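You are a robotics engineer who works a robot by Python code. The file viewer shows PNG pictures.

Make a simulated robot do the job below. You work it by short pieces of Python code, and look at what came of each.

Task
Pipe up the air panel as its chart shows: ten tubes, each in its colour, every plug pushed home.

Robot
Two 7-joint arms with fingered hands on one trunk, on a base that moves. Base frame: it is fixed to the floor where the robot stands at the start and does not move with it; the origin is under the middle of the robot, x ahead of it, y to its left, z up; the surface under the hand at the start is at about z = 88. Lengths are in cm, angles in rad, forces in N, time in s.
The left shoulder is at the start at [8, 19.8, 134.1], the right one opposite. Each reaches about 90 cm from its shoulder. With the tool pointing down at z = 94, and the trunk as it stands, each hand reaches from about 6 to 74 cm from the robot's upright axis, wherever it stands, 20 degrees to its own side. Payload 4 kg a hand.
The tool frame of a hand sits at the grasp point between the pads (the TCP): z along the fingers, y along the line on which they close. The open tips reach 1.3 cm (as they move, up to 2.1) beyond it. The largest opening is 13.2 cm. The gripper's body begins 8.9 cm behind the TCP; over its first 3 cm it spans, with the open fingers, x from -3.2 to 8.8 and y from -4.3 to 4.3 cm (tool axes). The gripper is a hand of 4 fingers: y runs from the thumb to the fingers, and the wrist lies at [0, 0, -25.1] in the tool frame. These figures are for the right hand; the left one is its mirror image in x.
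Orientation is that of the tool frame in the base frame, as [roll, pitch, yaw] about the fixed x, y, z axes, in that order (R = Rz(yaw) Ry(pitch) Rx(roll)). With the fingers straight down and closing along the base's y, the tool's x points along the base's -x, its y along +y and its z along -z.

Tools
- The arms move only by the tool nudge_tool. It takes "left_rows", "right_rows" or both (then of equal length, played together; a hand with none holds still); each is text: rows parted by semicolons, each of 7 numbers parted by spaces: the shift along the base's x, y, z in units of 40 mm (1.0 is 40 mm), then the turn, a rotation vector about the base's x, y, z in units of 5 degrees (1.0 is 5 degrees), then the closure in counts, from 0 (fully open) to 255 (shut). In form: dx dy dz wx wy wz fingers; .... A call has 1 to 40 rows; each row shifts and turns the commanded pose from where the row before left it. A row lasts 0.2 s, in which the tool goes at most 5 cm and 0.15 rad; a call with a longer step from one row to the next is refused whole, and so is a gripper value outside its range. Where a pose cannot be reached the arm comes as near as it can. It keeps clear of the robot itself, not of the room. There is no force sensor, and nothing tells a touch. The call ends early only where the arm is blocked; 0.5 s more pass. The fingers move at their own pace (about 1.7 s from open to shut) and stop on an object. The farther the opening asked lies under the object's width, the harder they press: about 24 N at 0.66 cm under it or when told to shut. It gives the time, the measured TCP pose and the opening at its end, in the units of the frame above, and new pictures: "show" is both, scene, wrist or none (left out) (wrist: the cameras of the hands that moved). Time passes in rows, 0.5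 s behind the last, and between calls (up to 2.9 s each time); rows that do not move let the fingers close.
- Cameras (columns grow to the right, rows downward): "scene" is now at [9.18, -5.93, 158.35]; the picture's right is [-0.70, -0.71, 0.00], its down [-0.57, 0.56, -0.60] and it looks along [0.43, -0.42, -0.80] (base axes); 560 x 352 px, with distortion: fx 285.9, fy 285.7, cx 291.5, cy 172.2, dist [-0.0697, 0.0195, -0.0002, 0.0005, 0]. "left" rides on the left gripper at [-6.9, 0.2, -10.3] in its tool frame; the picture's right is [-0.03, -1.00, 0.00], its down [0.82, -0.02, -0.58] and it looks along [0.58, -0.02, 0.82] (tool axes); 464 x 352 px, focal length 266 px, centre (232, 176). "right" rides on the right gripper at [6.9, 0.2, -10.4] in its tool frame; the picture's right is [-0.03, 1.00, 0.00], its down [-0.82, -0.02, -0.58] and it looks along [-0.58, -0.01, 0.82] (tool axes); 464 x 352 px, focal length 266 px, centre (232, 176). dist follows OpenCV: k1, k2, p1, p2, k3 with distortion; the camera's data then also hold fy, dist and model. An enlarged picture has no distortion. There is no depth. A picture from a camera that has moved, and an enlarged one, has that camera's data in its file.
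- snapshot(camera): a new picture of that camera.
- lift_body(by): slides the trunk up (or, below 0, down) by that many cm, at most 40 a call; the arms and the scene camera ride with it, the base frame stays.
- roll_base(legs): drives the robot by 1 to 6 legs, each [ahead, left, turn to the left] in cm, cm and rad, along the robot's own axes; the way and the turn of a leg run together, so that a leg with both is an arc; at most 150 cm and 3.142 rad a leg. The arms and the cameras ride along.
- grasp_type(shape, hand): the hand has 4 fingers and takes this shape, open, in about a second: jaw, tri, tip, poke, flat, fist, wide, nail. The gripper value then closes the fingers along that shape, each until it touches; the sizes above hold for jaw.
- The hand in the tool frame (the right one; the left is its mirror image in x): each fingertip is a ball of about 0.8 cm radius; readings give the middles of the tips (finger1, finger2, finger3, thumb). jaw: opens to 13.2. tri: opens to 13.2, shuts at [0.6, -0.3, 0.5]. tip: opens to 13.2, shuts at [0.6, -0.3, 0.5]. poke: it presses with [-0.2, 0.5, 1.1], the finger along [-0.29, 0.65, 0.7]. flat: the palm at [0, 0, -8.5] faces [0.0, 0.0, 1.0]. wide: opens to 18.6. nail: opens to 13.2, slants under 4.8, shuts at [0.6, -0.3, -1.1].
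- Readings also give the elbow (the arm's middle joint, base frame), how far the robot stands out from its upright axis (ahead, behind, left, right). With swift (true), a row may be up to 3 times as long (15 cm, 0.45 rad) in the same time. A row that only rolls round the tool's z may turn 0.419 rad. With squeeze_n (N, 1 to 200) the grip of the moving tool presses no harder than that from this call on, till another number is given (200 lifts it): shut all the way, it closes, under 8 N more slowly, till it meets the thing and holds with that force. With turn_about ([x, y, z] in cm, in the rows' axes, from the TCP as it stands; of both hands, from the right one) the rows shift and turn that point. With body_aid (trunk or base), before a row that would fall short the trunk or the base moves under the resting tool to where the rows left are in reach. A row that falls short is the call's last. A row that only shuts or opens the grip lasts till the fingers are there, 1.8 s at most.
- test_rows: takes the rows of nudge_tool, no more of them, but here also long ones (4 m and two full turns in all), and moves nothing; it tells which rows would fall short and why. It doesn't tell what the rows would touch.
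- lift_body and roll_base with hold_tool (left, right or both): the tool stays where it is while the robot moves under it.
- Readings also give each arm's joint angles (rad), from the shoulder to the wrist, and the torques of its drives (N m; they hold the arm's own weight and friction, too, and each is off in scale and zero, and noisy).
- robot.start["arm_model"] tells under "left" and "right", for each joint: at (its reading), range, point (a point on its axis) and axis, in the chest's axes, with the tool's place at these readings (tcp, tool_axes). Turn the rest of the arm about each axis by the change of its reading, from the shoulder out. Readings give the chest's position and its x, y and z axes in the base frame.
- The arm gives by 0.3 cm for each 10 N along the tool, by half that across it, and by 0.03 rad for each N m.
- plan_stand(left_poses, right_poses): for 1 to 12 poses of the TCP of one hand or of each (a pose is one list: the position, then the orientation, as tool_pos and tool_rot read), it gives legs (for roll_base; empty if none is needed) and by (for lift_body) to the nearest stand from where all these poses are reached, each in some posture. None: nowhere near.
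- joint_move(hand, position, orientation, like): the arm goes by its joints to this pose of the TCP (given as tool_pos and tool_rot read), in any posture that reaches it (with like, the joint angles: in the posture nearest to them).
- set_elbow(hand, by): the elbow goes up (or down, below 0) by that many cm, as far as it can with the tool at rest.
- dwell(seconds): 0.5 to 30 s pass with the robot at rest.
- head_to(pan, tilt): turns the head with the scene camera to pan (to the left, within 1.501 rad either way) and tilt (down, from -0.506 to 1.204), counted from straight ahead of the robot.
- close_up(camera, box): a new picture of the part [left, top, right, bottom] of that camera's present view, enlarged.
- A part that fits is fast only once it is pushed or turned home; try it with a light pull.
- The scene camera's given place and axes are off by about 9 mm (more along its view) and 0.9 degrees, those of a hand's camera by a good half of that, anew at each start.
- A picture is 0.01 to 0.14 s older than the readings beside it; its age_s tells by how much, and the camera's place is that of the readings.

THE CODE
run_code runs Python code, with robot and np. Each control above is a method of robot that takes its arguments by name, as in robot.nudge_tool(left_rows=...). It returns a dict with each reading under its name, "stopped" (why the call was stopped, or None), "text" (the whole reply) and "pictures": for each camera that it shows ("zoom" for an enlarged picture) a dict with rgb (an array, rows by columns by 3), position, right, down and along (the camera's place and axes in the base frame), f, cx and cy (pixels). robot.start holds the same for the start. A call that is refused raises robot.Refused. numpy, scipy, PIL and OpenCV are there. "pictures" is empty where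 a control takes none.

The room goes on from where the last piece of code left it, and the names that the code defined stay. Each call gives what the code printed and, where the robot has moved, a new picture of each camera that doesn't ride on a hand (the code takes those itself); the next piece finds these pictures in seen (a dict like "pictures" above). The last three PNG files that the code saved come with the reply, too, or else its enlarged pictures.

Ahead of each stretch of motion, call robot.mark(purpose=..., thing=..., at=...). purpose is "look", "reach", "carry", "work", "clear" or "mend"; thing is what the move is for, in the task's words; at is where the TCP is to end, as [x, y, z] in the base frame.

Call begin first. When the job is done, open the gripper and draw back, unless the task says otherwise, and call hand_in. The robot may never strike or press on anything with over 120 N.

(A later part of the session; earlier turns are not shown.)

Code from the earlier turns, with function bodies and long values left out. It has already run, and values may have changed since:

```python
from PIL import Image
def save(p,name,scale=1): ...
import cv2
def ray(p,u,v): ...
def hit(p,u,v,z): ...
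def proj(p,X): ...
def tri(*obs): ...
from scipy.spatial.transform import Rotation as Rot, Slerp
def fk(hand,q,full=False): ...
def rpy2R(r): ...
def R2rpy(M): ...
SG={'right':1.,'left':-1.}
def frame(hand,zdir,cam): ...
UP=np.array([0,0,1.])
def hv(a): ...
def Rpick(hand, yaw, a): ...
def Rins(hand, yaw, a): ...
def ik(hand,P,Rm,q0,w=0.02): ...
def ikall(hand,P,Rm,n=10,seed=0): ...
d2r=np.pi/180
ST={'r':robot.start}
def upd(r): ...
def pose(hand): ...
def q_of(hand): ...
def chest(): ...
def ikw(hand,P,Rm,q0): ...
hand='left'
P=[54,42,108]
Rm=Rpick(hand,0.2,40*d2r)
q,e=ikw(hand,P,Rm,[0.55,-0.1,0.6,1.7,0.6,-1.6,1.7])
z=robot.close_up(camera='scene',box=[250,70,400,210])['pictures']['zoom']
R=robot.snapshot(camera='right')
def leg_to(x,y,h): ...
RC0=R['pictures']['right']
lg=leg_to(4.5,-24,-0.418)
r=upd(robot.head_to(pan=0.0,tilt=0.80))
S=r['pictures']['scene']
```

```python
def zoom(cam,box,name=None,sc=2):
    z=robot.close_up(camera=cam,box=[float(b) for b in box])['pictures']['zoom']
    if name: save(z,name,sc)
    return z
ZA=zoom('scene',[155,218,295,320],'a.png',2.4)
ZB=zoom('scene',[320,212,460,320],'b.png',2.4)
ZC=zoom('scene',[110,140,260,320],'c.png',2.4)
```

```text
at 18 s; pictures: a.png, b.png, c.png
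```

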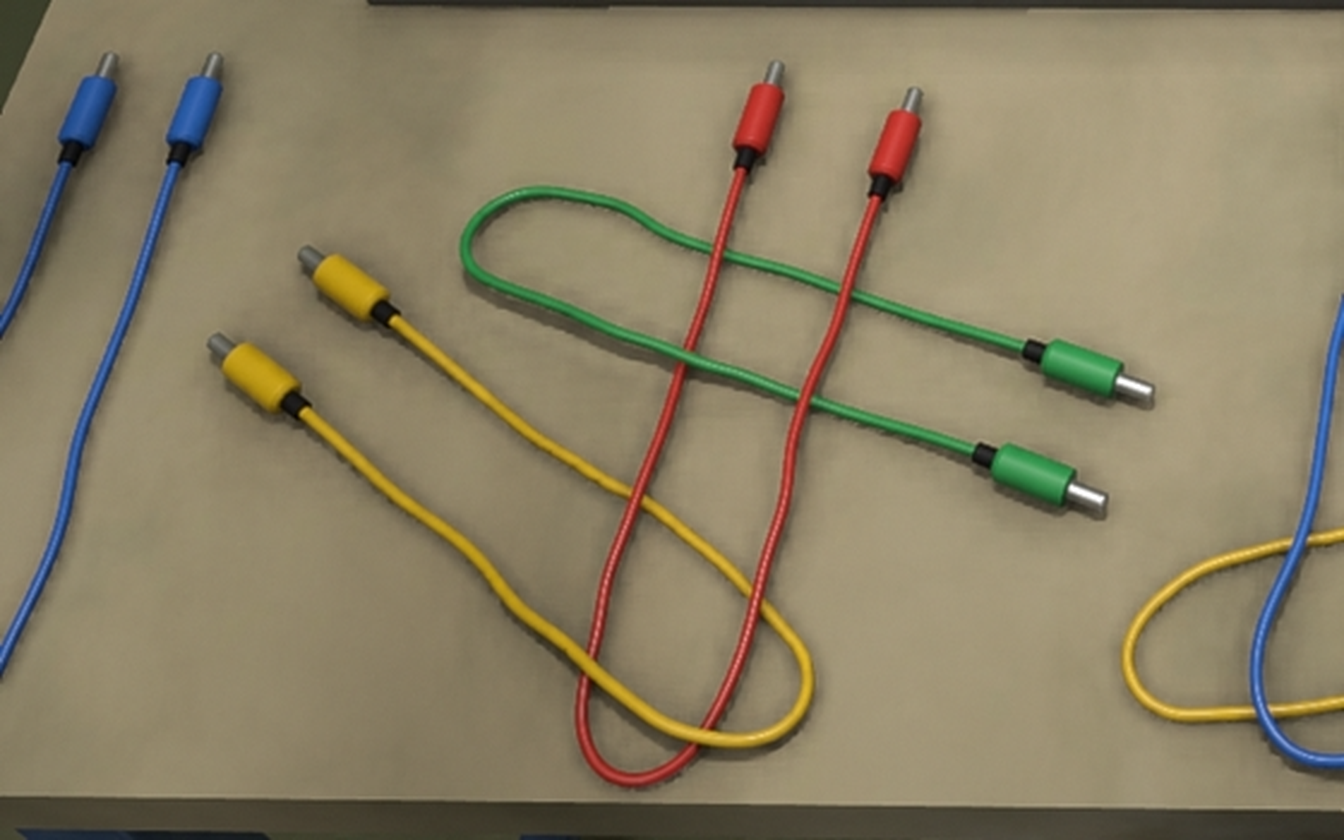

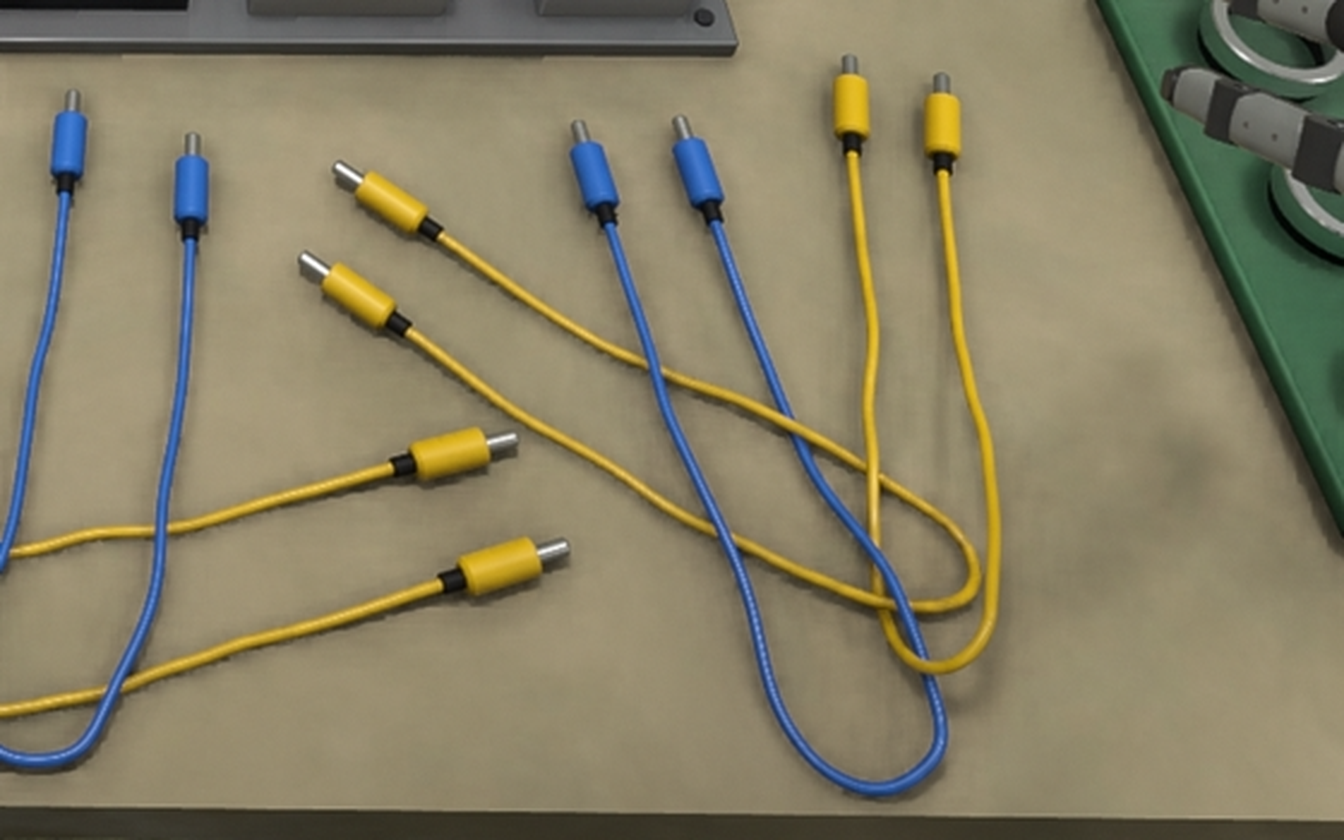

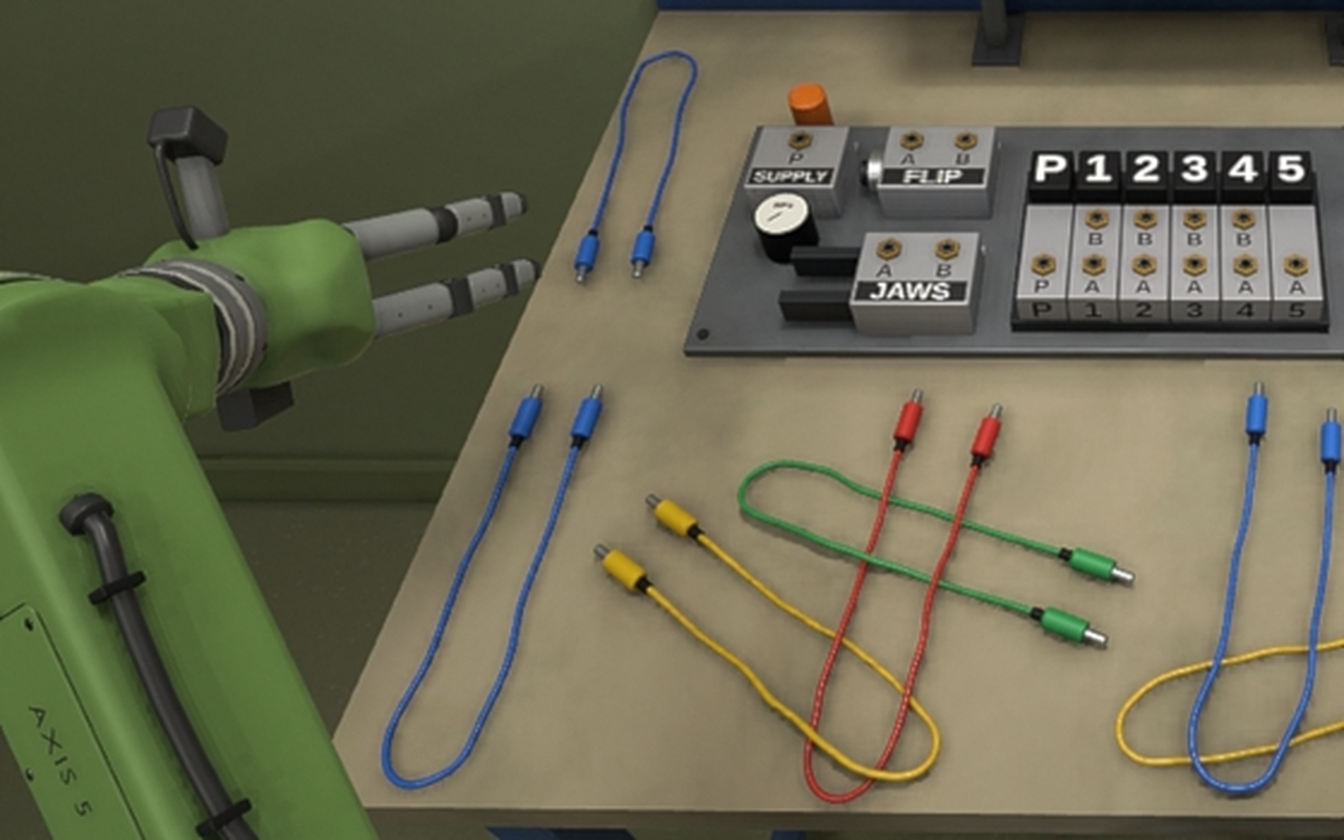

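```python
ZD=zoom('scene',[180,155,270,220],'a.png',2)
ZE=zoom('scene',[250,162,340,220],'b.png',2)
ZF=zoom('scene',[322,160,412,222],'c.png',2)
```

```text
at 18 s; pictures: a.png, b.png, c.png
```

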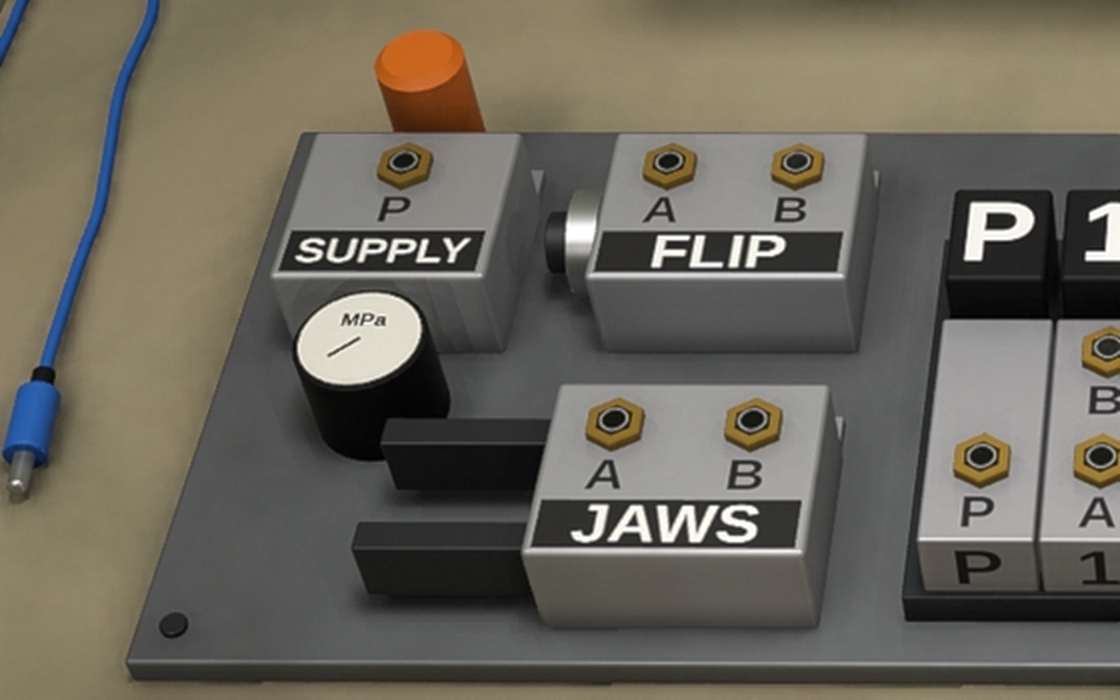

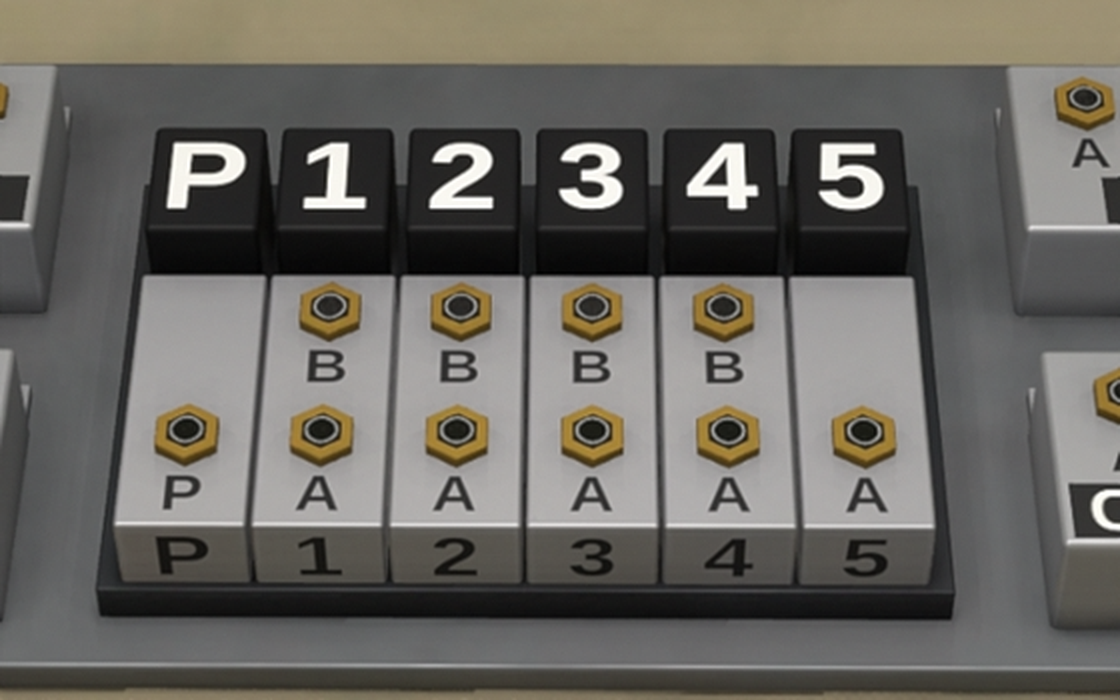

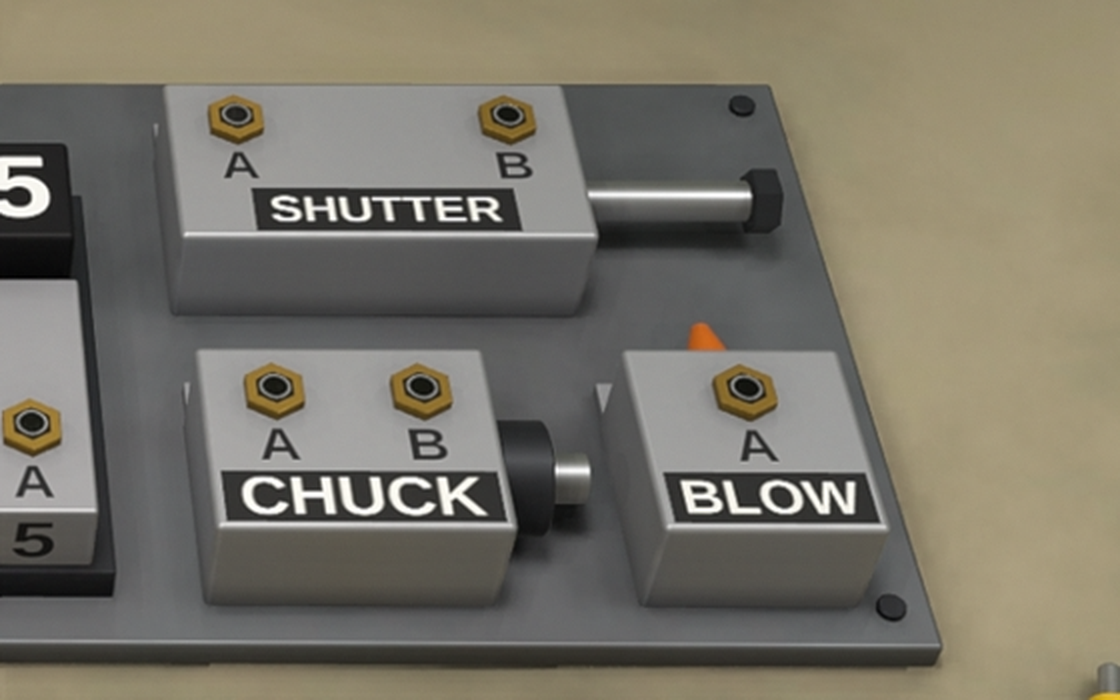

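```python
H0=-0.42;O0=np.array([4.4,-23.6,0]);RW=Rot.from_euler('z',H0).as_matrix()
def toW(X): return RW.T@(np.array(X,float)-O0)
def frW(X): return RW@np.array(X,float)+O0
PP={'SUP':(ZD,403,160),'FA':(ZD,669,161),'FB':(ZD,797,161),'JA':(ZD,614,418),'JB':(ZD,753,418),
    'P':(ZE,186,428),'1A':(ZE,321,429),'2A':(ZE,457,429),'3A':(ZE,592,430),'4A':(ZE,728,430),'5A':(ZE,863,431),
    '1B':(ZE,330,306),'2B':(ZE,461,306),'3B':(ZE,592,306),'4B':(ZE,723,307),
    'SA':(ZF,236,114),'SB':(ZF,508,114),'CA':(ZF,273,385),'CB':(ZF,422,386),'BL':(ZF,745,386)}
rc={'JA':(171,47),'JB':(232,56),'P':(334,88),'1A':(390,95),'2A':(446,103),'3A':(504,110),'4A':(562,118),'5A':(621,125),'1B':(404,39),'2B':(458,45),'3B':(514,52),'4B':(571,60),'CA':(741,122),'CB':(815,131)}
for n,(p,u,v) in PP.items():
    t=''
    if n in rc: X,e=tri((p,u/2,v/2),(RC0,rc[n][0]/2,rc[n][1]/2));t=(toW(X),e,toW(hit(RC0,rc[n][0]/2,rc[n][1]/2,93.2)))
    print(n,toW(hit(p,u/2,v/2,93.2)),t)
PL={'bF1':(ZC,(581,276),(593,234)),'bF2':(ZC,(637,271),(648,230)),'bL1':(ZA,(109,60),(70,152)),'bL2':(ZA,(213,60),(178,152)),
'yL1':(ZA,(306,254),(384,313)),'yL2':(ZA,(215,343),(294,404)),'r1':(ZA,(776,68),(745,157)),'r2':(ZA,(913,95),(881,186)),
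'g1':(ZA,(1150,392),(1034,351)),'g2':(ZA,(1104,501),(985,455)),'bM1':(ZB,(72,96),(66,182)),'bM2':(ZB,(193,139),(191,228)),
'yM1':(ZB,(513,442),(403,465)),'yM2':(ZB,(565,549),(453,580)),'yD1':(ZB,(340,170),(430,229)),'yD2':(ZB,(306,261),(398,324)),
'bR1':(ZB,(579,127),(606,213)),'bR2':(ZB,(681,122),(711,211)),'yR1':(ZB,(850,62),(852,143)),'yR2':(ZB,(941,79),(943,162))}
for n,(p,a,b) in PL.items():
    A=toW(hit(p,a[0]/2.4,a[1]/2.4,88.9));Bb=toW(hit(p,b[0]/2.4,b[1]/2.4,88.9));d=A-Bb
    print(n,((A*0.4+Bb*0.6))[:2],'dir',round(np.degrees(np.arctan2(d[1],d[0]))),'len',np.linalg.norm(d).round(2))
for n,(u,v) in dict(FL=(283,783),FR=(1250,800),BL=(447,352),chartfoot=(635,380),chartfoot2=(832,380),trayBL=(1095,466),trayFL=(1197,706),bFloop=(455,378)).items(): print(n,toW(hit(S,u/2.5,v/2.5,88.2)))
pts=[(745,157),(720,250),(680,380),(635,500),(600,600),(580,715),(600,768),(640,780),(700,745),(755,610),(790,450),(830,340),(881,186)]
X=np.array([hit(ZA,u/2.4,v/2.4,88.5) for u,v in pts]);print('red length',np.linalg.norm(np.diff(X,axis=0),axis=1).sum())
```

```text
SUP [77.25 26.41 93.2 ] 
FA [77.2 18.3 93.2] 
FB [77.19 14.4  93.2 ] 
JA [67.03 18.44 93.2 ] (array([67.16, 18.44, 93.24]), [0.12, 0.12], array([67.35, 18.54, 93.2 ]))
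JB [67.02 14.53 93.2 ] (array([67.14, 14.54, 93.17]), [0.07, 0.07], array([67.21, 14.55, 93.2 ]))
P [65.69  8.02 93.2 ] (array([66.42,  8.13, 92.36]), [0.04, 0.04], array([65.78,  7.76, 93.2 ]))
1A [65.65  4.7  93.2 ] (array([67.03,  4.82, 91.58]), [0.05, 0.05], array([65.76,  4.31, 93.2 ]))
2A [65.65  1.36 93.2 ] (array([67.9 ,  1.42, 90.46]), [0.01, 0.01], array([65.66,  0.9 , 93.2 ]))
3A [65.62 -1.96 93.2 ] (array([71.28, -2.16, 86.29]), [0.03, 0.03], array([65.66, -2.58, 93.2 ]))
4A [65.61 -5.3  93.2 ] (array([114.01, -10.04,  33.8 ]), [0.07, 0.07], array([65.58, -6.02, 93.2 ]))
5A [65.58 -8.62 93.2 ] (array([ 55.35,  -6.99, 105.76]), [0.02, 0.02], array([65.58, -9.46, 93.2 ]))
1B [69.67  4.63 93.2 ] (array([71.05,  4.69, 91.84]), [0.15, 0.15], array([69.92,  4.24, 93.2 ]))
2B [69.66  1.3  93.2 ] (array([71.5 ,  1.26, 91.35]), [0.18, 0.18], array([69.92,  0.86, 93.2 ]))
3B [69.66 -2.03 93.2 ] (array([72.55, -2.28, 90.19]), [0.25, 0.25], array([69.87, -2.61, 93.2 ]))
4B [69.62 -5.35 93.2 ] (array([70.1 , -5.76, 92.75]), [0.38, 0.38], array([69.75, -6.11, 93.2 ]))
SA [ 77.08 -15.41  93.2 ] 
SB [ 77.07 -23.33  93.2 ] 
CA [ 66.86 -15.22  93.2 ] (array([ 62.65, -14.09,  98.11]), [0.09, 0.09], array([ 66.75, -16.29,  93.2 ]))
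CB [ 66.82 -19.21  93.2 ] (array([ 63.35, -18.03,  97.25]), [0.08, 0.08], array([ 66.73, -20.47,  93.2 ]))
BL [ 66.81 -27.88  93.2 ] 
bF1 [70.27 40.89] dir -175 len 3.85
bF2 [70.67 37.07] dir -176 len 3.78
bL1 [56.41 40.56] dir -1 len 3.87
bL2 [56.4  36.72] dir -1 len 3.87
yL1 [49.53 29.11] dir 56 len 3.92
yL2 [46.29 31.23] dir 57 len 3.88
r1 [56.12 16.26] dir -9 len 3.77
r2 [54.95 11.23] dir -12 len 3.81
g1 [46.68  4.27] dir -110 len 4.15
g2 [43.09  5.65] dir -111 len 4.16
bM1 [56.6  -5.81] dir -6 len 3.89
bM2 [ 54.63 -10.38] dir -6 len 3.89
yM1 [ 44.25 -18.24] dir -78 len 4.02
yM2 [ 40.41 -19.25] dir -75 len 4.05
yD1 [ 54.05 -17.93] dir 50 len 3.93
yD2 [ 50.19 -16.13] dir 50 len 3.92
bR1 [ 55.21 -25.78] dir 3 len 3.78
bR2 [ 55.35 -29.76] dir 2 len 3.92
yR1 [ 58.24 -36.47] dir -16 len 3.89
yR2 [ 57.41 -39.74] dir -18 len 3.97
FL [33.81 42.7  88.2 ]
FR [ 32.01 -49.5   88.2 ]
BL [98.27 44.06 88.2 ]
chartfoot [91.53 13.79 88.2 ]
chartfoot2 [ 91.5  -15.52  88.2 ]
trayBL [ 74.32 -49.24  88.2 ]
trayFL [ 41.26 -48.39  88.2 ]
bFloop [92.11 41.1  88.2 ]
red length 43.08178351891915
at 18 s; pictures: none, as the robot has not moved
```

```python
from scipy.interpolate import PchipInterpolator
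def Rytr(hand,yaw,tilt,roll):
    """yaw (deg, panel frame), tilt from straight down (deg), roll 0 = camera on top, 180 = camera underneath"""
    h=hv(np.radians(yaw)+H0);t=np.radians(tilt);z=np.sin(t)*h-np.cos(t)*UP;cu=np.cos(t)*h+np.sin(t)*UP
    ro=np.radians(roll)*(-SG[hand])
    return frame(hand,z,np.cos(ro)*cu+np.sin(ro)*np.cross(z,cu))
def ytr_of(hand,Rm=None):
    if Rm is None: Rm=pose(hand)[1]
    z=Rm[:,2];tilt=np.degrees(np.arccos(-z[2]));yaw=np.degrees(np.arctan2(z[1],z[0])-H0);yaw=(yaw+180)%360-180
    h=hv(np.radians(yaw)+H0);t=np.radians(tilt);cu=np.cos(t)*h+np.sin(t)*UP;c=Rm[:,0]*SG[hand]
    ro=np.degrees(np.arctan2(c@np.cross(z,cu),c@cu))*(-SG[hand]);ro=(ro+90)%360-90
    return np.array([yaw,tilt,ro])
GR={'left':0,'right':0}
CMD={}
def plan(hand,wps,step=3.6,rstep=0.135):
    """wps: [u,v,z,yaw,tilt,roll,closure] in the panel frame; smooth path through them"""
    P0,R0=pose(hand)
    K=np.array([np.r_[toW(P0),ytr_of(hand,R0),GR[hand]]]+[list(w) for w in wps],float)
    def PR(k): return frW(k[:3]),Rytr(hand,*k[3:6])
    def cost(a,b):
        (p,r),(p2,r2)=PR(a),PR(b)
        return max(np.linalg.norm(p2-p)/step,Rot.from_matrix(r2@r.T).magnitude()/rstep)
    seg=[max(0.3,sum(cost(a+(b-a)*i/8,a+(b-a)*(i+1)/8) for i in range(8))) for a,b in zip(K[:-1],K[1:])]
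    t=np.r_[0,np.cumsum(seg)];f=PchipInterpolator(t,K,axis=0)
    tt=np.linspace(0,t[-1],200);kk=f(tt);c=np.r_[0,np.cumsum([cost(a,b)+1e-6 for a,b in zip(kk[:-1],kk[1:])])]
    n=max(1,int(np.ceil(c[-1])))
    fr=np.arange(1,n+1)/n
    if n>=3: fr=np.r_[0.5/n,np.linspace(1.3/n,1-0.5/n,n),1.0] if n>3 else np.r_[fr[:-1],1-0.35/n,1]
    ks=f(np.interp(fr*c[-1],c,tt));ks[-1]=K[-1]
    return [(*PR(k),k[6]) for k in ks]
def to_rows(hand,path):
    P,Rm=pose(hand);rows=[]
    for p,r,g in path:
        rows.append(np.r_[(p-P)/4,Rot.from_matrix(r@Rm.T).as_rotvec()/np.radians(5),round(g)]);P,Rm=p,r
    return rows
def txt(rows): return '; '.join(' '.join('%.4f'%x for x in r[:6])+' %d'%r[6] for r in rows)
def run(hand,rows,**kw):
    for i in range(0,len(rows),40):
        r=upd(robot.nudge_tool(**{hand+'_rows':txt(rows[i:i+40])},**kw));GR[hand]=int(rows[i:i+40][-1][6])
        if r.get('stopped'): break
    return r
def rep(hand):
    r=ST['r'];print(hand,'t',r['t'],'W',toW(r[hand+'_tool_pos']),'ytr',ytr_of(hand),'gap',r[hand+'_finger_gap'],'q',q_of(hand))
def test(hand,rows):
    r=robot.test_rows(**{hand+'_rows':txt(rows[:40])});return r['text']
def simq(hand,path):
    q=q_of(hand);out=[]
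    for p,r,g in path:
        q,e=ikw(hand,p,r,q);out.append(np.r_[q,e])
    return np.array(out)
def go(hand,wps,purpose,thing,step=3.6,rstep=0.135,check=True,**kw):
    path=plan(hand,wps,step,rstep);rows=to_rows(hand,path)
    if check:
        t=test(hand,rows)
        if 'short' in t and not t.lower().startswith('no') and 'all' not in t.lower()[:12]: print('TEST:',t);return None
    robot.mark(purpose=purpose,thing=thing,at=[round(float(x),1) for x in path[-1][0]])
    r=run(hand,rows,**kw);rep(hand);return r
print(ytr_of('right'),ytr_of('left'))
path=plan('right',[[50,-9,100,-6,45,0,180]]);print(len(path),test('right',to_rows('right',path)))
path2=plan('right',[[56,-6,92,-6,45,0,180],[62,-10,104,-6,45,60,180],[77,-15,100,0,45,180,180]]);print(simq('right',path2)[::4])
```

```text
[-14.38  49.9   -0.08] [11.61 49.91  0.27]
13 every row is in reach
right fingertips at the last pose, as now bent (base frame): [[43.9, -59.4, 101.0], [41.7, -58.1, 98.5], [49.1, -45.3, 98.5], [51.3, -46.6, 101.0]]
[[ 0.79 -0.54  1.05  1.76  0.97 -1.79  1.72  0.  ]
 [ 0.4  -0.7   0.9   1.92  0.6  -1.53  1.85  0.  ]
 [-0.1  -0.67  0.8   1.85  0.2  -1.41  2.23  0.  ]
 [-0.46 -0.42  0.74  1.57  0.   -1.45  2.56  0.  ]
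 [-0.39 -0.26  0.82  1.49  0.13 -1.6   2.07  0.  ]
 [-0.32 -0.17  0.89  1.47  0.24 -1.74  1.51  0.  ]
 [-0.26 -0.06  0.83  1.4   0.27 -1.71  0.93  0.  ]
 [-0.2   0.06  0.76  1.31  0.29 -1.64  0.34  0.  ]
 [-0.15  0.19  0.66  1.22  0.31 -1.55 -0.26  0.  ]
 [-0.11  0.34  0.54  1.1   0.31 -1.42 -0.86  0.  ]]
at 18 s; pictures: scene
```

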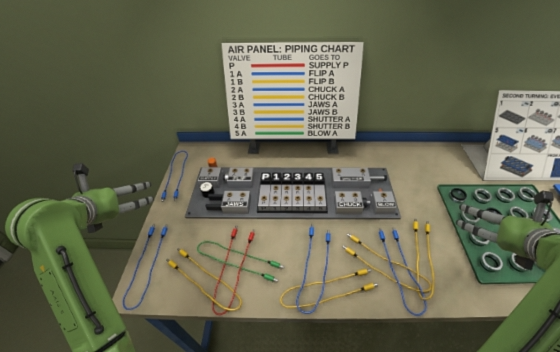

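```python
def go(hand,wps,purpose,thing,step=3.6,rstep=0.135,check=True,**kw):
    path=plan(hand,wps,step,rstep);rows=to_rows(hand,path)
    if check:
        t=test(hand,rows)
        if not t.startswith('every row is in reach'): print('TEST:',t);return None
    robot.mark(purpose=purpose,thing=thing,at=[round(float(x),1) for x in path[-1][0]])
    r=run(hand,rows,**kw);rep(hand);return r
robot.mark(purpose='reach',thing='blue tube plug',at=list(frW([51,-10,97])))
upd(robot.grasp_type(shape='tip',hand='right'))
r=go('right',[[51,-10,97,-6,40,0,190]],'reach','blue tube plug')
print(r['right_fingertips'])
R=robot.snapshot(camera='right')['pictures']['right'];save(R,'r.png',2)
zoom('scene',[250,200,400,310],'a.png',2)
```

```text
STOPPED: stopped in row 7 (right hand): the arm was blocked (arm near the robot's body); the commanded pose is now the measured one
right t 21.0 W [ 47.83 -31.74 103.74] ytr [-11.32  46.12   0.14] gap 8.57 q [ 0.36 -0.73  1.01  1.93  0.64 -1.7   1.95]
[[1.79, 4.94, 0.48], [-1.78, 4.92, 0.55], [-1.83, -4.8, 0.49], [1.9, -4.84, 0.51]]
at 21 s; pictures: scene, r.png, a.png
```

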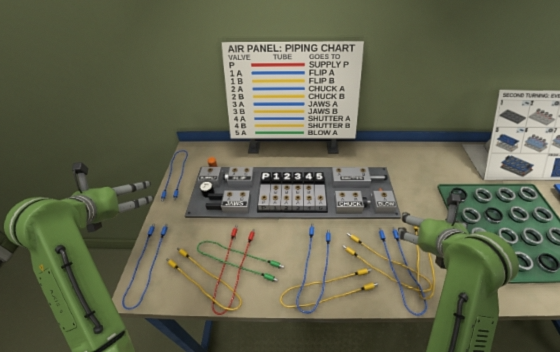

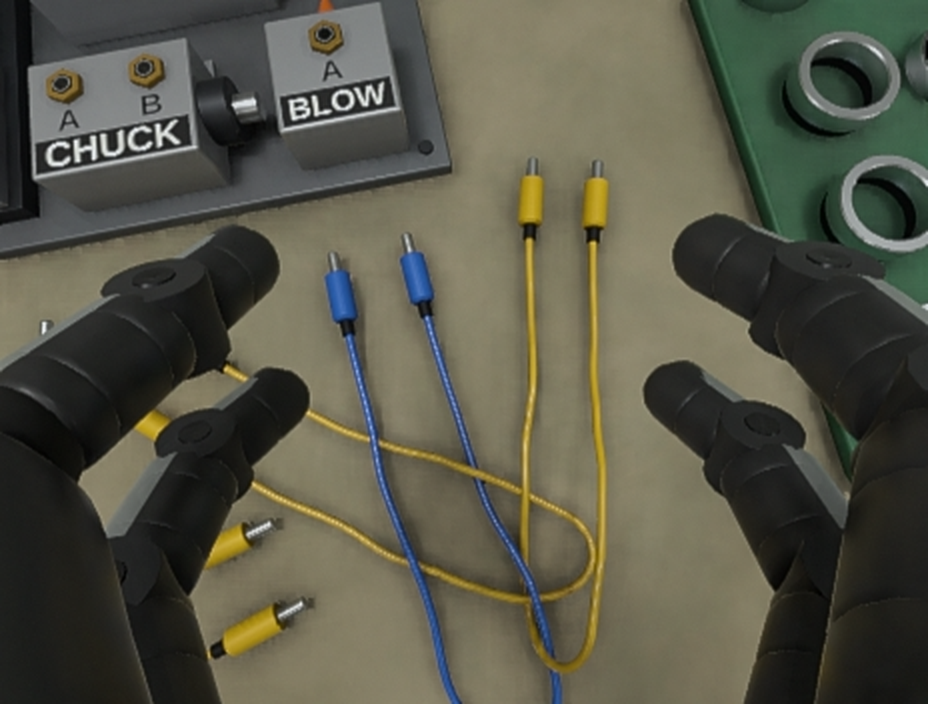

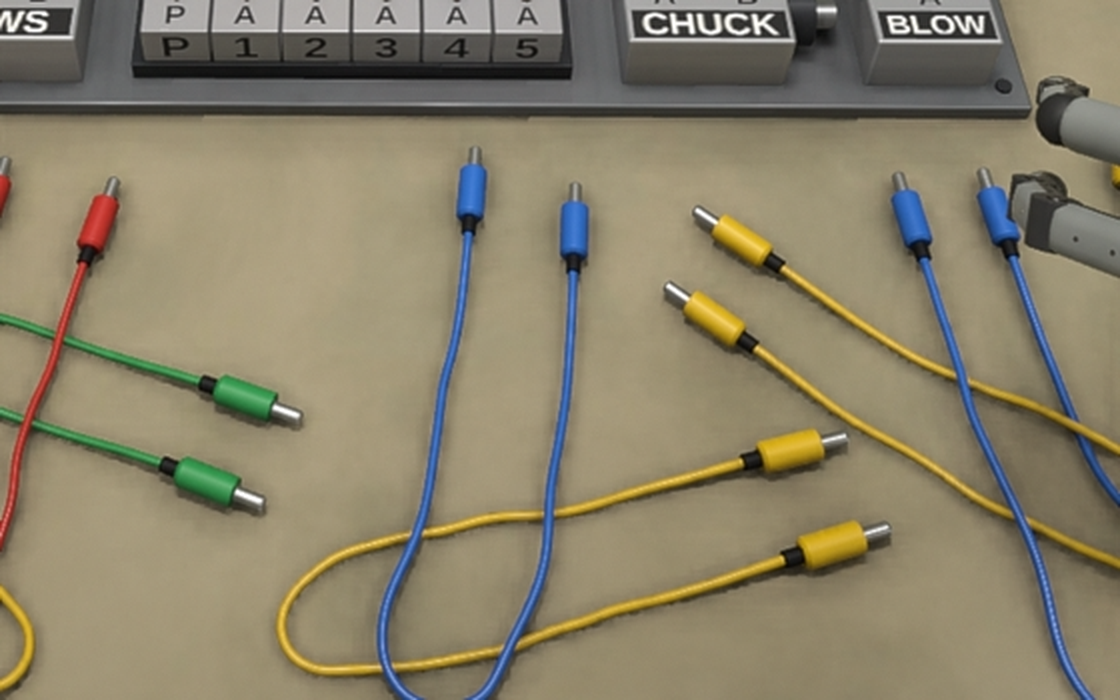

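```python
print(toW(r['right_elbow']))
robot.mark(purpose='mend',thing='trunk height for the bench work',at=list(frW([47.8,-31.7,95.7])))
r=upd(robot.lift_body(by=-8));rep('right');print(r['chest position'],toW(r['right_elbow']))
def elb(hand,path):
    c,A=chest();Q=simq(hand,path)
    return np.array([toW(c+A@fk(hand,q[:7],True)[2][3]) for q in Q])
path=plan('right',[[53,-10.3,95,-6,40,0,190]]);print(elb('right',path))
r=go('right',[[53,-10.3,95,-6,40,0,190]],'reach','blue tube plug')
print(r['right_fingertips'],toW(r['right_elbow']))
R=robot.snapshot(camera='right')['pictures']['right'];save(R,'r.png',2)
_=zoom('scene',[250,200,400,310],'a.png',2)
```

```text
[  5.15 -18.71 105.84]
right t 22.6 W [ 47.78 -32.01  95.76] ytr [-11.18  46.18   0.09] gap 7.84 q [ 0.37 -0.73  1.01  1.92  0.63 -1.68  1.94]
[4.36, -23.74, 125.8] [  4.94 -18.57  98.03]
[[  4.95 -18.9   98.21]
 [  5.08 -19.23  98.28]
 [  5.52 -19.56  98.36]
 [  6.25 -19.79  98.44]
 [  7.23 -19.85  98.55]
 [  8.4  -19.68  98.69]
 [  9.7  -19.29  98.87]
 [ 11.07 -18.67  99.11]
 [ 11.87 -18.22  99.28]]
STOPPED: stopped in row 3 (right hand): the arm was blocked (arm near the robot's body); the commanded pose is now the measured one
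right t 23.5 W [ 48.16 -30.69  95.75] ytr [-11.46  45.84   0.48] gap 4.09 q [ 0.31 -0.73  1.02  1.93  0.6  -1.7   1.99]
[[1.76, 2.86, 0.48], [-1.81, 2.84, 0.41], [-1.82, -2.89, 0.57], [1.81, -2.85, 0.45]] [  5.1  -19.06  98.02]
at 24 s; pictures: scene, r.png, a.png
```

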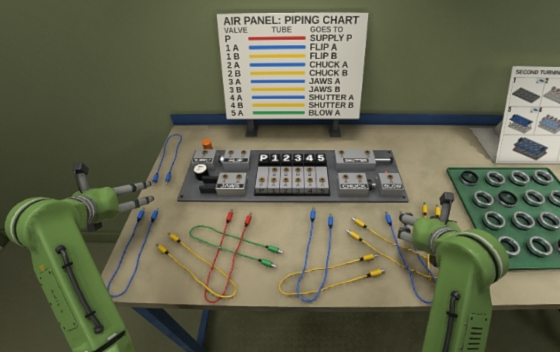

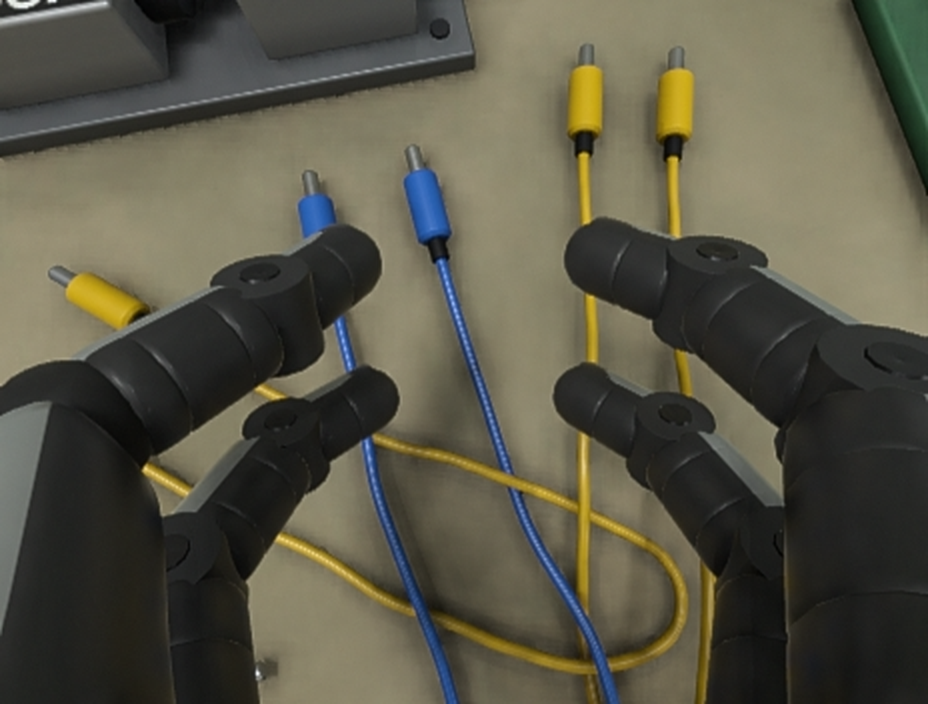

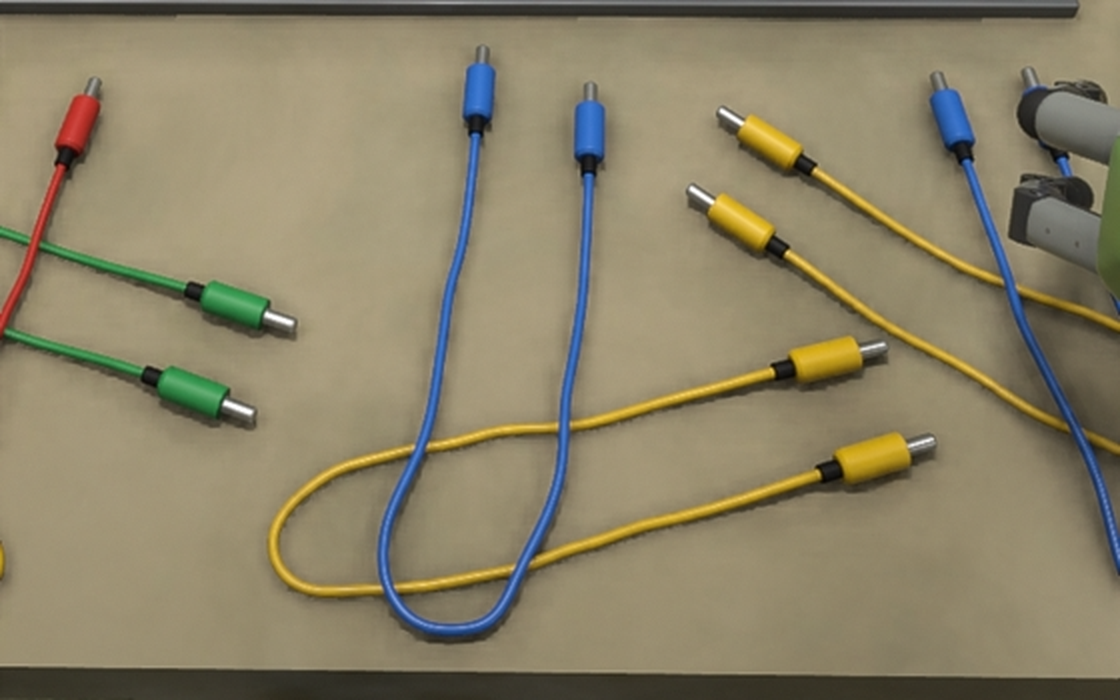

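```python
def tool_hit(p,u,v,P,Rm,axis,val):
    o,d=ray(p,u,v);o=Rm.T@(o-P);d=Rm.T@d;return o+d*(val-o[axis])/d[axis]
P,Rm=pose('right')
for n,(u,v,x) in dict(kn1=(260,274,2.7),kn1b=(713,252,2.7),kn2=(897,357,2.9),tipL=(345,262,1.8),tipR=(603,256,1.8),kn1low=(272,420,-0.9),kn1lowb=(674,413,-0.9),kn2low=(175,548,-0.7),inL=(381,265,1.8),inR=(566,258,1.8),inknL=(323,345,1.8),outknL=(232,257,1.8),lowtipL=(370,396,-1.8),lowtipR=(583,393,-1.8)).items():
    print(n,tool_hit(R,u/2,v/2,P,Rm,0,x))
z=zoom('scene',[0,150,160,270],'a.png',2.4);ZL=z
z=zoom('scene',[385,180,535,300],'b.png',2.4);ZR=z
def drawtool(p,hand,name,sc,pts):
    P,Rm=pose(hand);im=np.array(Image.open(name))
    for t in pts:
        uv=proj(p,P+Rm@np.array(t,float))*sc;cv2.circle(im,(int(uv[0]),int(uv[1])),3,(255,0,0) if t[0]==0 else (255,255,0),-1)
    Image.fromarray(im).save(name)
g=[(x,0,z) for x in (-10,-5,0,5,10) for z in (0,-5,-10,-15,-20,-25,-30)]
drawtool(ZL,'left','a.png',2.4,g);drawtool(ZR,'right','b.png',2.4,g)
```

```text
kn1 [ 2.7  -3.53 -2.21]
kn1b [ 2.7   4.37 -1.8 ]
kn2 [ 2.9   5.21 -5.27]
tipL [ 1.8  -2.62  0.09]
tipR [1.8  2.95 0.06]
kn1low [-0.9  -4.25 -1.95]
kn1lowb [-0.9   4.34 -1.99]
kn2low [-0.7  -4.83 -5.23]
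inL [ 1.8  -1.82 -0.11]
inR [1.8  2.15 0.01]
inknL [ 1.8  -2.41 -3.11]
outknL [ 1.8  -5.24  0.49]
lowtipL [-1.8  -2.52 -0.13]
lowtipR [-1.8   2.83 -0.19]
at 24 s; pictures: a.png, b.png
```

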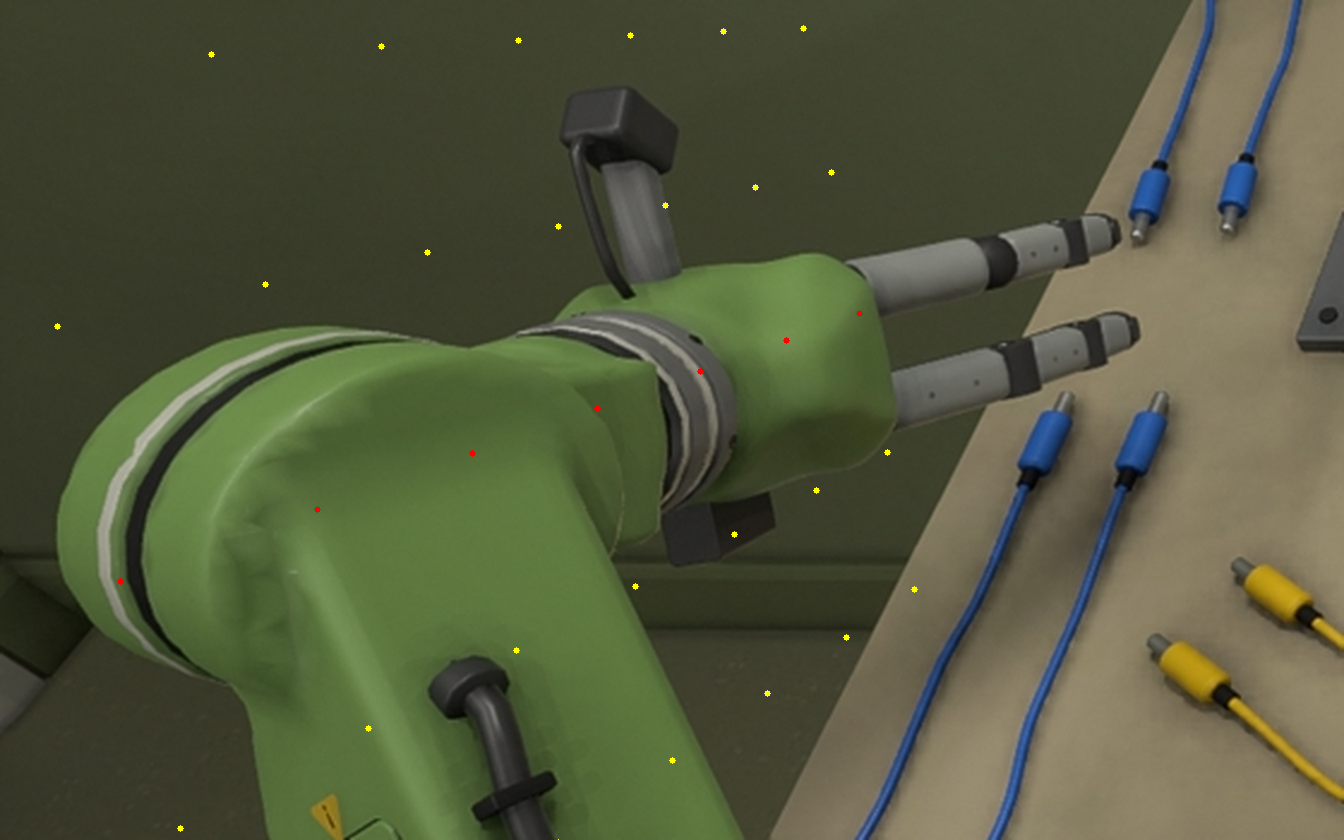

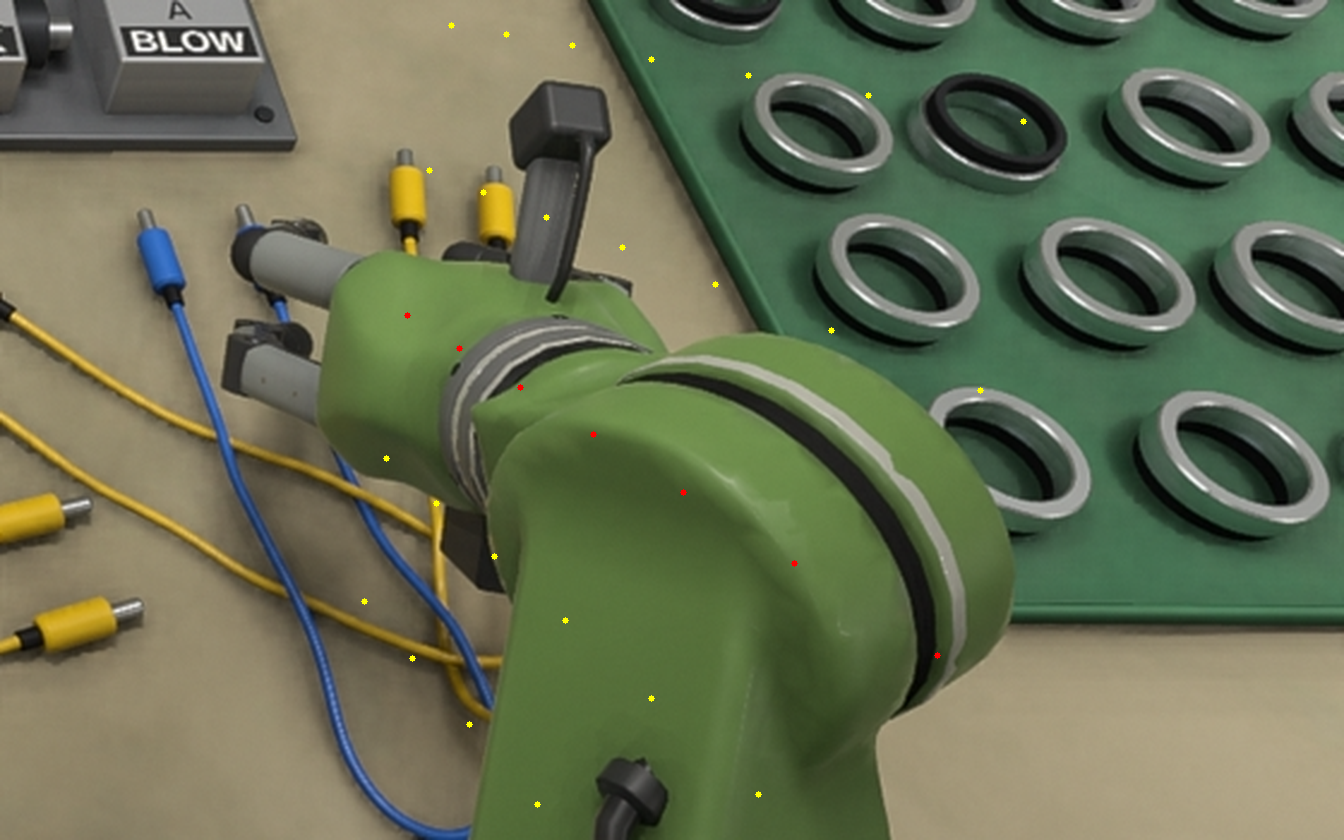

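```python
P,Rm=pose('left')
for u,v in [(775,525),(720,560),(670,565),(770,494)]:
    print([tool_hit(ZL,u/2.4,v/2.4,P,Rm,1,y) for y in (-1.2,1.2)])
P,Rm=pose('right')
for u,v in [(441,545),(480,590),(503,592)]:
    print([tool_hit(ZR,u/2.4,v/2.4,P,Rm,1,y) for y in (-1.2,1.2)])
A_=20
def GP(hand): return np.array([-1.8*SG[hand],0,0.5])   # middle of the gripping pair in the tool frame
def tcp_for(hand,G,yaw,tilt,roll):
    return toW(frW(G)-Rytr(hand,yaw,tilt,roll)@GP(hand))
def evalpose(hand,G,yaw,tilt,roll,bu,bv,zs,d=31.0):
    Rm=RW.T@Rytr(hand,yaw,tilt,roll);T=tcp_for(hand,G,yaw,tilt,roll);Wc=T-25.1*Rm[:,2]
    sh=np.array([bu+7.7,bv-19.75*SG[hand],zs]);w=Wc-sh;hz=np.hypot(w[0],w[1]);D=np.linalg.norm(w)
    d=max(d,min(33.9,D-30.0));
    if D>64.5: return (D,0,0,0,0)
    an=np.arctan2(-w[2],hz)+np.arccos(np.clip((d*d+D*D-30.7**2)/(2*d*D),-1,1))
    e=sh+d*np.r_[np.cos(an)*w[:2]/hz,-np.sin(an)];f=(Wc-e)/30.7
    return (D,np.hypot(e[0]-bu,e[1]-bv),np.degrees(np.arccos(np.clip(f@Rm[:,2],-1,1))),e[0],e[2])
PORT={n:toW(hit(p,u/2,v/2,93.2)) for n,(p,u,v) in PP.items()}
for n in PORT: PORT[n][1]=(PORT[n][1]-4.7)*1.018+4.5;PORT[n][2]=93.4
PLG={}
for n,(p,a,b) in PL.items():
    A=toW(hit(p,a[0]/2.4,a[1]/2.4,88.9));Bb=toW(hit(p,b[0]/2.4,b[1]/2.4,88.9));d=A-Bb;d/=np.linalg.norm(d)
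    PLG[n]=(Bb+d*1.0,np.degrees(np.arctan2(d[1],d[0])))
for bu,bv in [(0,14),(-2,12),(-2,16),(-10,0)]:
    print('stand',bu,bv)
    for n in ['yR2','yR1','bR1','bR2','yD1','yD2','bM2','yM1']: print('  ',n,np.array(evalpose('right',PLG[n][0],PLG[n][1],70,0,bu,bv,126)).round(0),end='')
    print()
    for n in ['SB','SA','4B','2B','CB','2A','BL']: print('  ',n,np.array(evalpose('right',PORT[n]+[0,0,2],0,20,180,bu,bv,126)).round(0),end='')
    print()
```

```text
[array([  4.89,  -1.2 , -10.1 ]), array([ 5.83,  1.2 , -5.46])]
[array([  5.03,  -1.2 , -13.17]), array([ 5.97,  1.2 , -8.76])]
[array([  4.46,  -1.2 , -15.44]), array([  5.36,   1.2 , -11.21])]
[array([  3.95,  -1.2 , -10.03]), array([ 4.82,  1.2 , -5.38])]
[array([-5.14, -1.2 , -9.16]), array([-6.92,  1.2 , -2.61])]
[array([ -5.33,  -1.2 , -12.4 ]), array([-7.13,  1.2 , -6.21])]
[array([ -4.84,  -1.2 , -13.91]), array([-6.58,  1.2 , -7.88])]
stand 0 14
   yR2 [46. 28. 38. 13. 96.]   yR1 [45. 27. 37. 12. 96.]   bR1 [41. 22. 52.  9. 95.]   bR2 [43. 25. 55. 10. 95.]   yD1 [51. 33. 95. 17. 98.]   yD2 [48. 30. 98. 14. 96.]   bM2 [35. 19. 27.  0. 96.]   yM1 [ 43.  22. 100.  11.  95.]
   SB [ 62.  47.  73.  37. 118.]   SA [ 60.  44.  76.  37. 116.]   4B [ 52.  37.  95.  31. 106.]   2B [ 52.  36.  94.  31. 106.]   CB [ 51.  40.  97.  30. 105.]   2A [ 49.  33. 100.  29. 104.]   BL [ 54.  43.  93.  30. 108.]
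stand -2 12
   yR2 [46. 28. 35. 11. 96.]   yR1 [45. 27. 34. 11. 96.]   bR1 [42. 23. 48.  7. 95.]   bR2 [43. 25. 51.  9. 95.]   yD1 [51. 33. 92. 15. 98.]   yD2 [48. 29. 94. 12. 96.]   bM2 [37. 20. 28.  0. 95.]   yM1 [ 45.  22. 101.  11.  96.]
   SB [ 63.  48.  73.  37. 118.]   SA [ 62.  45.  72.  36. 118.]   4B [ 54.  38.  91.  31. 108.]   2B [ 55.  36.  90.  31. 108.]   CB [ 53.  40.  94.  29. 106.]   2A [ 51.  34.  97.  28. 105.]   BL [ 55.  43.  90.  30. 109.]
stand -2 16
   yR2 [49. 31. 37. 13. 97.]   yR1 [48. 29. 36. 12. 96.]   bR1 [44. 25. 52.  9. 95.]   bR2 [46. 27. 55. 10. 96.]   yD1 [53. 36. 94. 17. 99.]   yD2 [50. 32. 97. 14. 97.]   bM2 [37. 19. 27.  1. 95.]   yM1 [44. 22. 96. 10. 95.]
   SB [65.  0.  0.  0.  0.]   SA [ 63.  46.  73.  37. 118.]   4B [ 54.  39.  91.  31. 108.]   2B [ 54.  37.  91.  31. 108.]   CB [ 54.  41.  93.  29. 107.]   2A [ 50.  35.  98.  28. 105.]   BL [ 57.  45.  88.  30. 111.]
stand -10 0
   yR2 [47. 27. 26.  6. 96.]   yR1 [47. 27. 26.  6. 96.]   bR1 [43. 24. 31.  2. 95.]   bR2 [44. 25. 34.  2. 95.]   yD1 [52. 32. 74. 10. 98.]   yD2 [48. 28. 75.  6. 96.]   bM2 [44. 22. 38.  2. 95.]   yM1 [ 55.  25. 107.  13. 101.]
   SB [69.  0.  0.  0.  0.]   SA [69.  0.  0.  0.  0.]   4B [ 63.  41.  73.  29. 118.]   2B [65.  0.  0.  0.  0.]   CB [ 59.  41.  80.  26. 114.]   2A [ 62.  38.  73.  26. 118.]   BL [ 60.  44.  78.  26. 115.]
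at 24 s; pictures: none, as the robot has not moved
```

```python
def base_uv(): return toW(ST['r']['chest position'])
def base_to(u,v,purpose,thing,hand='right',hold=None):
    X=frW([u,v,0]);c=np.array(ST['r']['chest position']);h=ST['r']['robot x, y, heading'][2]
    d=np.array([[np.cos(h),np.sin(h)],[-np.sin(h),np.cos(h)]])@(X-c)[:2]
    at=pose(hand)[0]+(0 if hold else np.r_[(X-c)[:2],0])
    robot.mark(purpose=purpose,thing=thing,at=[round(float(x),1) for x in at])
    kw={'hold_tool':hold} if hold else {}
    r=upd(robot.roll_base(legs=[[float(d[0]),float(d[1]),0.0]],**kw));print('base',base_uv(),r['robot x, y, heading']);return r
def wp(hand,G,yaw,tilt,roll,g): return list(tcp_for(hand,G,yaw,tilt,roll))+[yaw,tilt,roll,g]
def cnt(gap): return int(round(255*(1-gap/13.2)))
OBS=[]   # stored hand camera pictures with tool pose
def handpic(hand,name=None,sc=2):
    r=robot.snapshot(camera=hand);p=r['pictures'][hand];p['P'],p['R']=pose(hand);p['hand']=hand
    if name: save(p,name,sc)
    return p
def hzoom(hand,box,name=None,sc=2):
    p=zoom(hand,box,name,sc);p['P'],p['R']=pose(hand);p['hand']=hand;return p
R2=handpic('right')
Z2=hzoom('right',[270,10,370,90])
r=base_to(-2,13,'mend','stand for the right tubes',hold='right');rep('right');print(toW(r['right_elbow']))
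G,yw=PLG['yR2'];G=G-2.0*np.array([np.cos(np.radians(yw)),np.sin(np.radians(yw)),0]);G[2]=92.0
r=go('right',[wp('right',G,yw,70,0,cnt(2.8))],'reach','yellow tube plug')
print(r['right_fingertips'],toW(r['right_elbow']))
R3=handpic('right','r.png')
```

```text
base [ -1.92  13.04 125.46] [7.77, -10.51, -0.423]
right t 27.1 W [ 48.12 -30.67  95.65] ytr [-11.31  45.84   0.26] gap 3.33 q [ 0.69 -0.46  1.05  1.6   0.89 -1.76  1.71]
[ 9.53 -9.75 98.55]
right t 28.9 W [ 54.98 -39.    93.95] ytr [-17.83  70.02  -0.05] gap 2.91 q [ 0.76 -0.24  0.69  1.46  0.85 -0.95  1.23]
[[1.77, 2.13, 0.56], [-1.79, 2.15, 0.49], [-1.87, -2.2, 0.48], [1.81, -2.2, 0.54]] [ 10.57 -11.27  95.76]
at 29 s; pictures: scene, r.png
```

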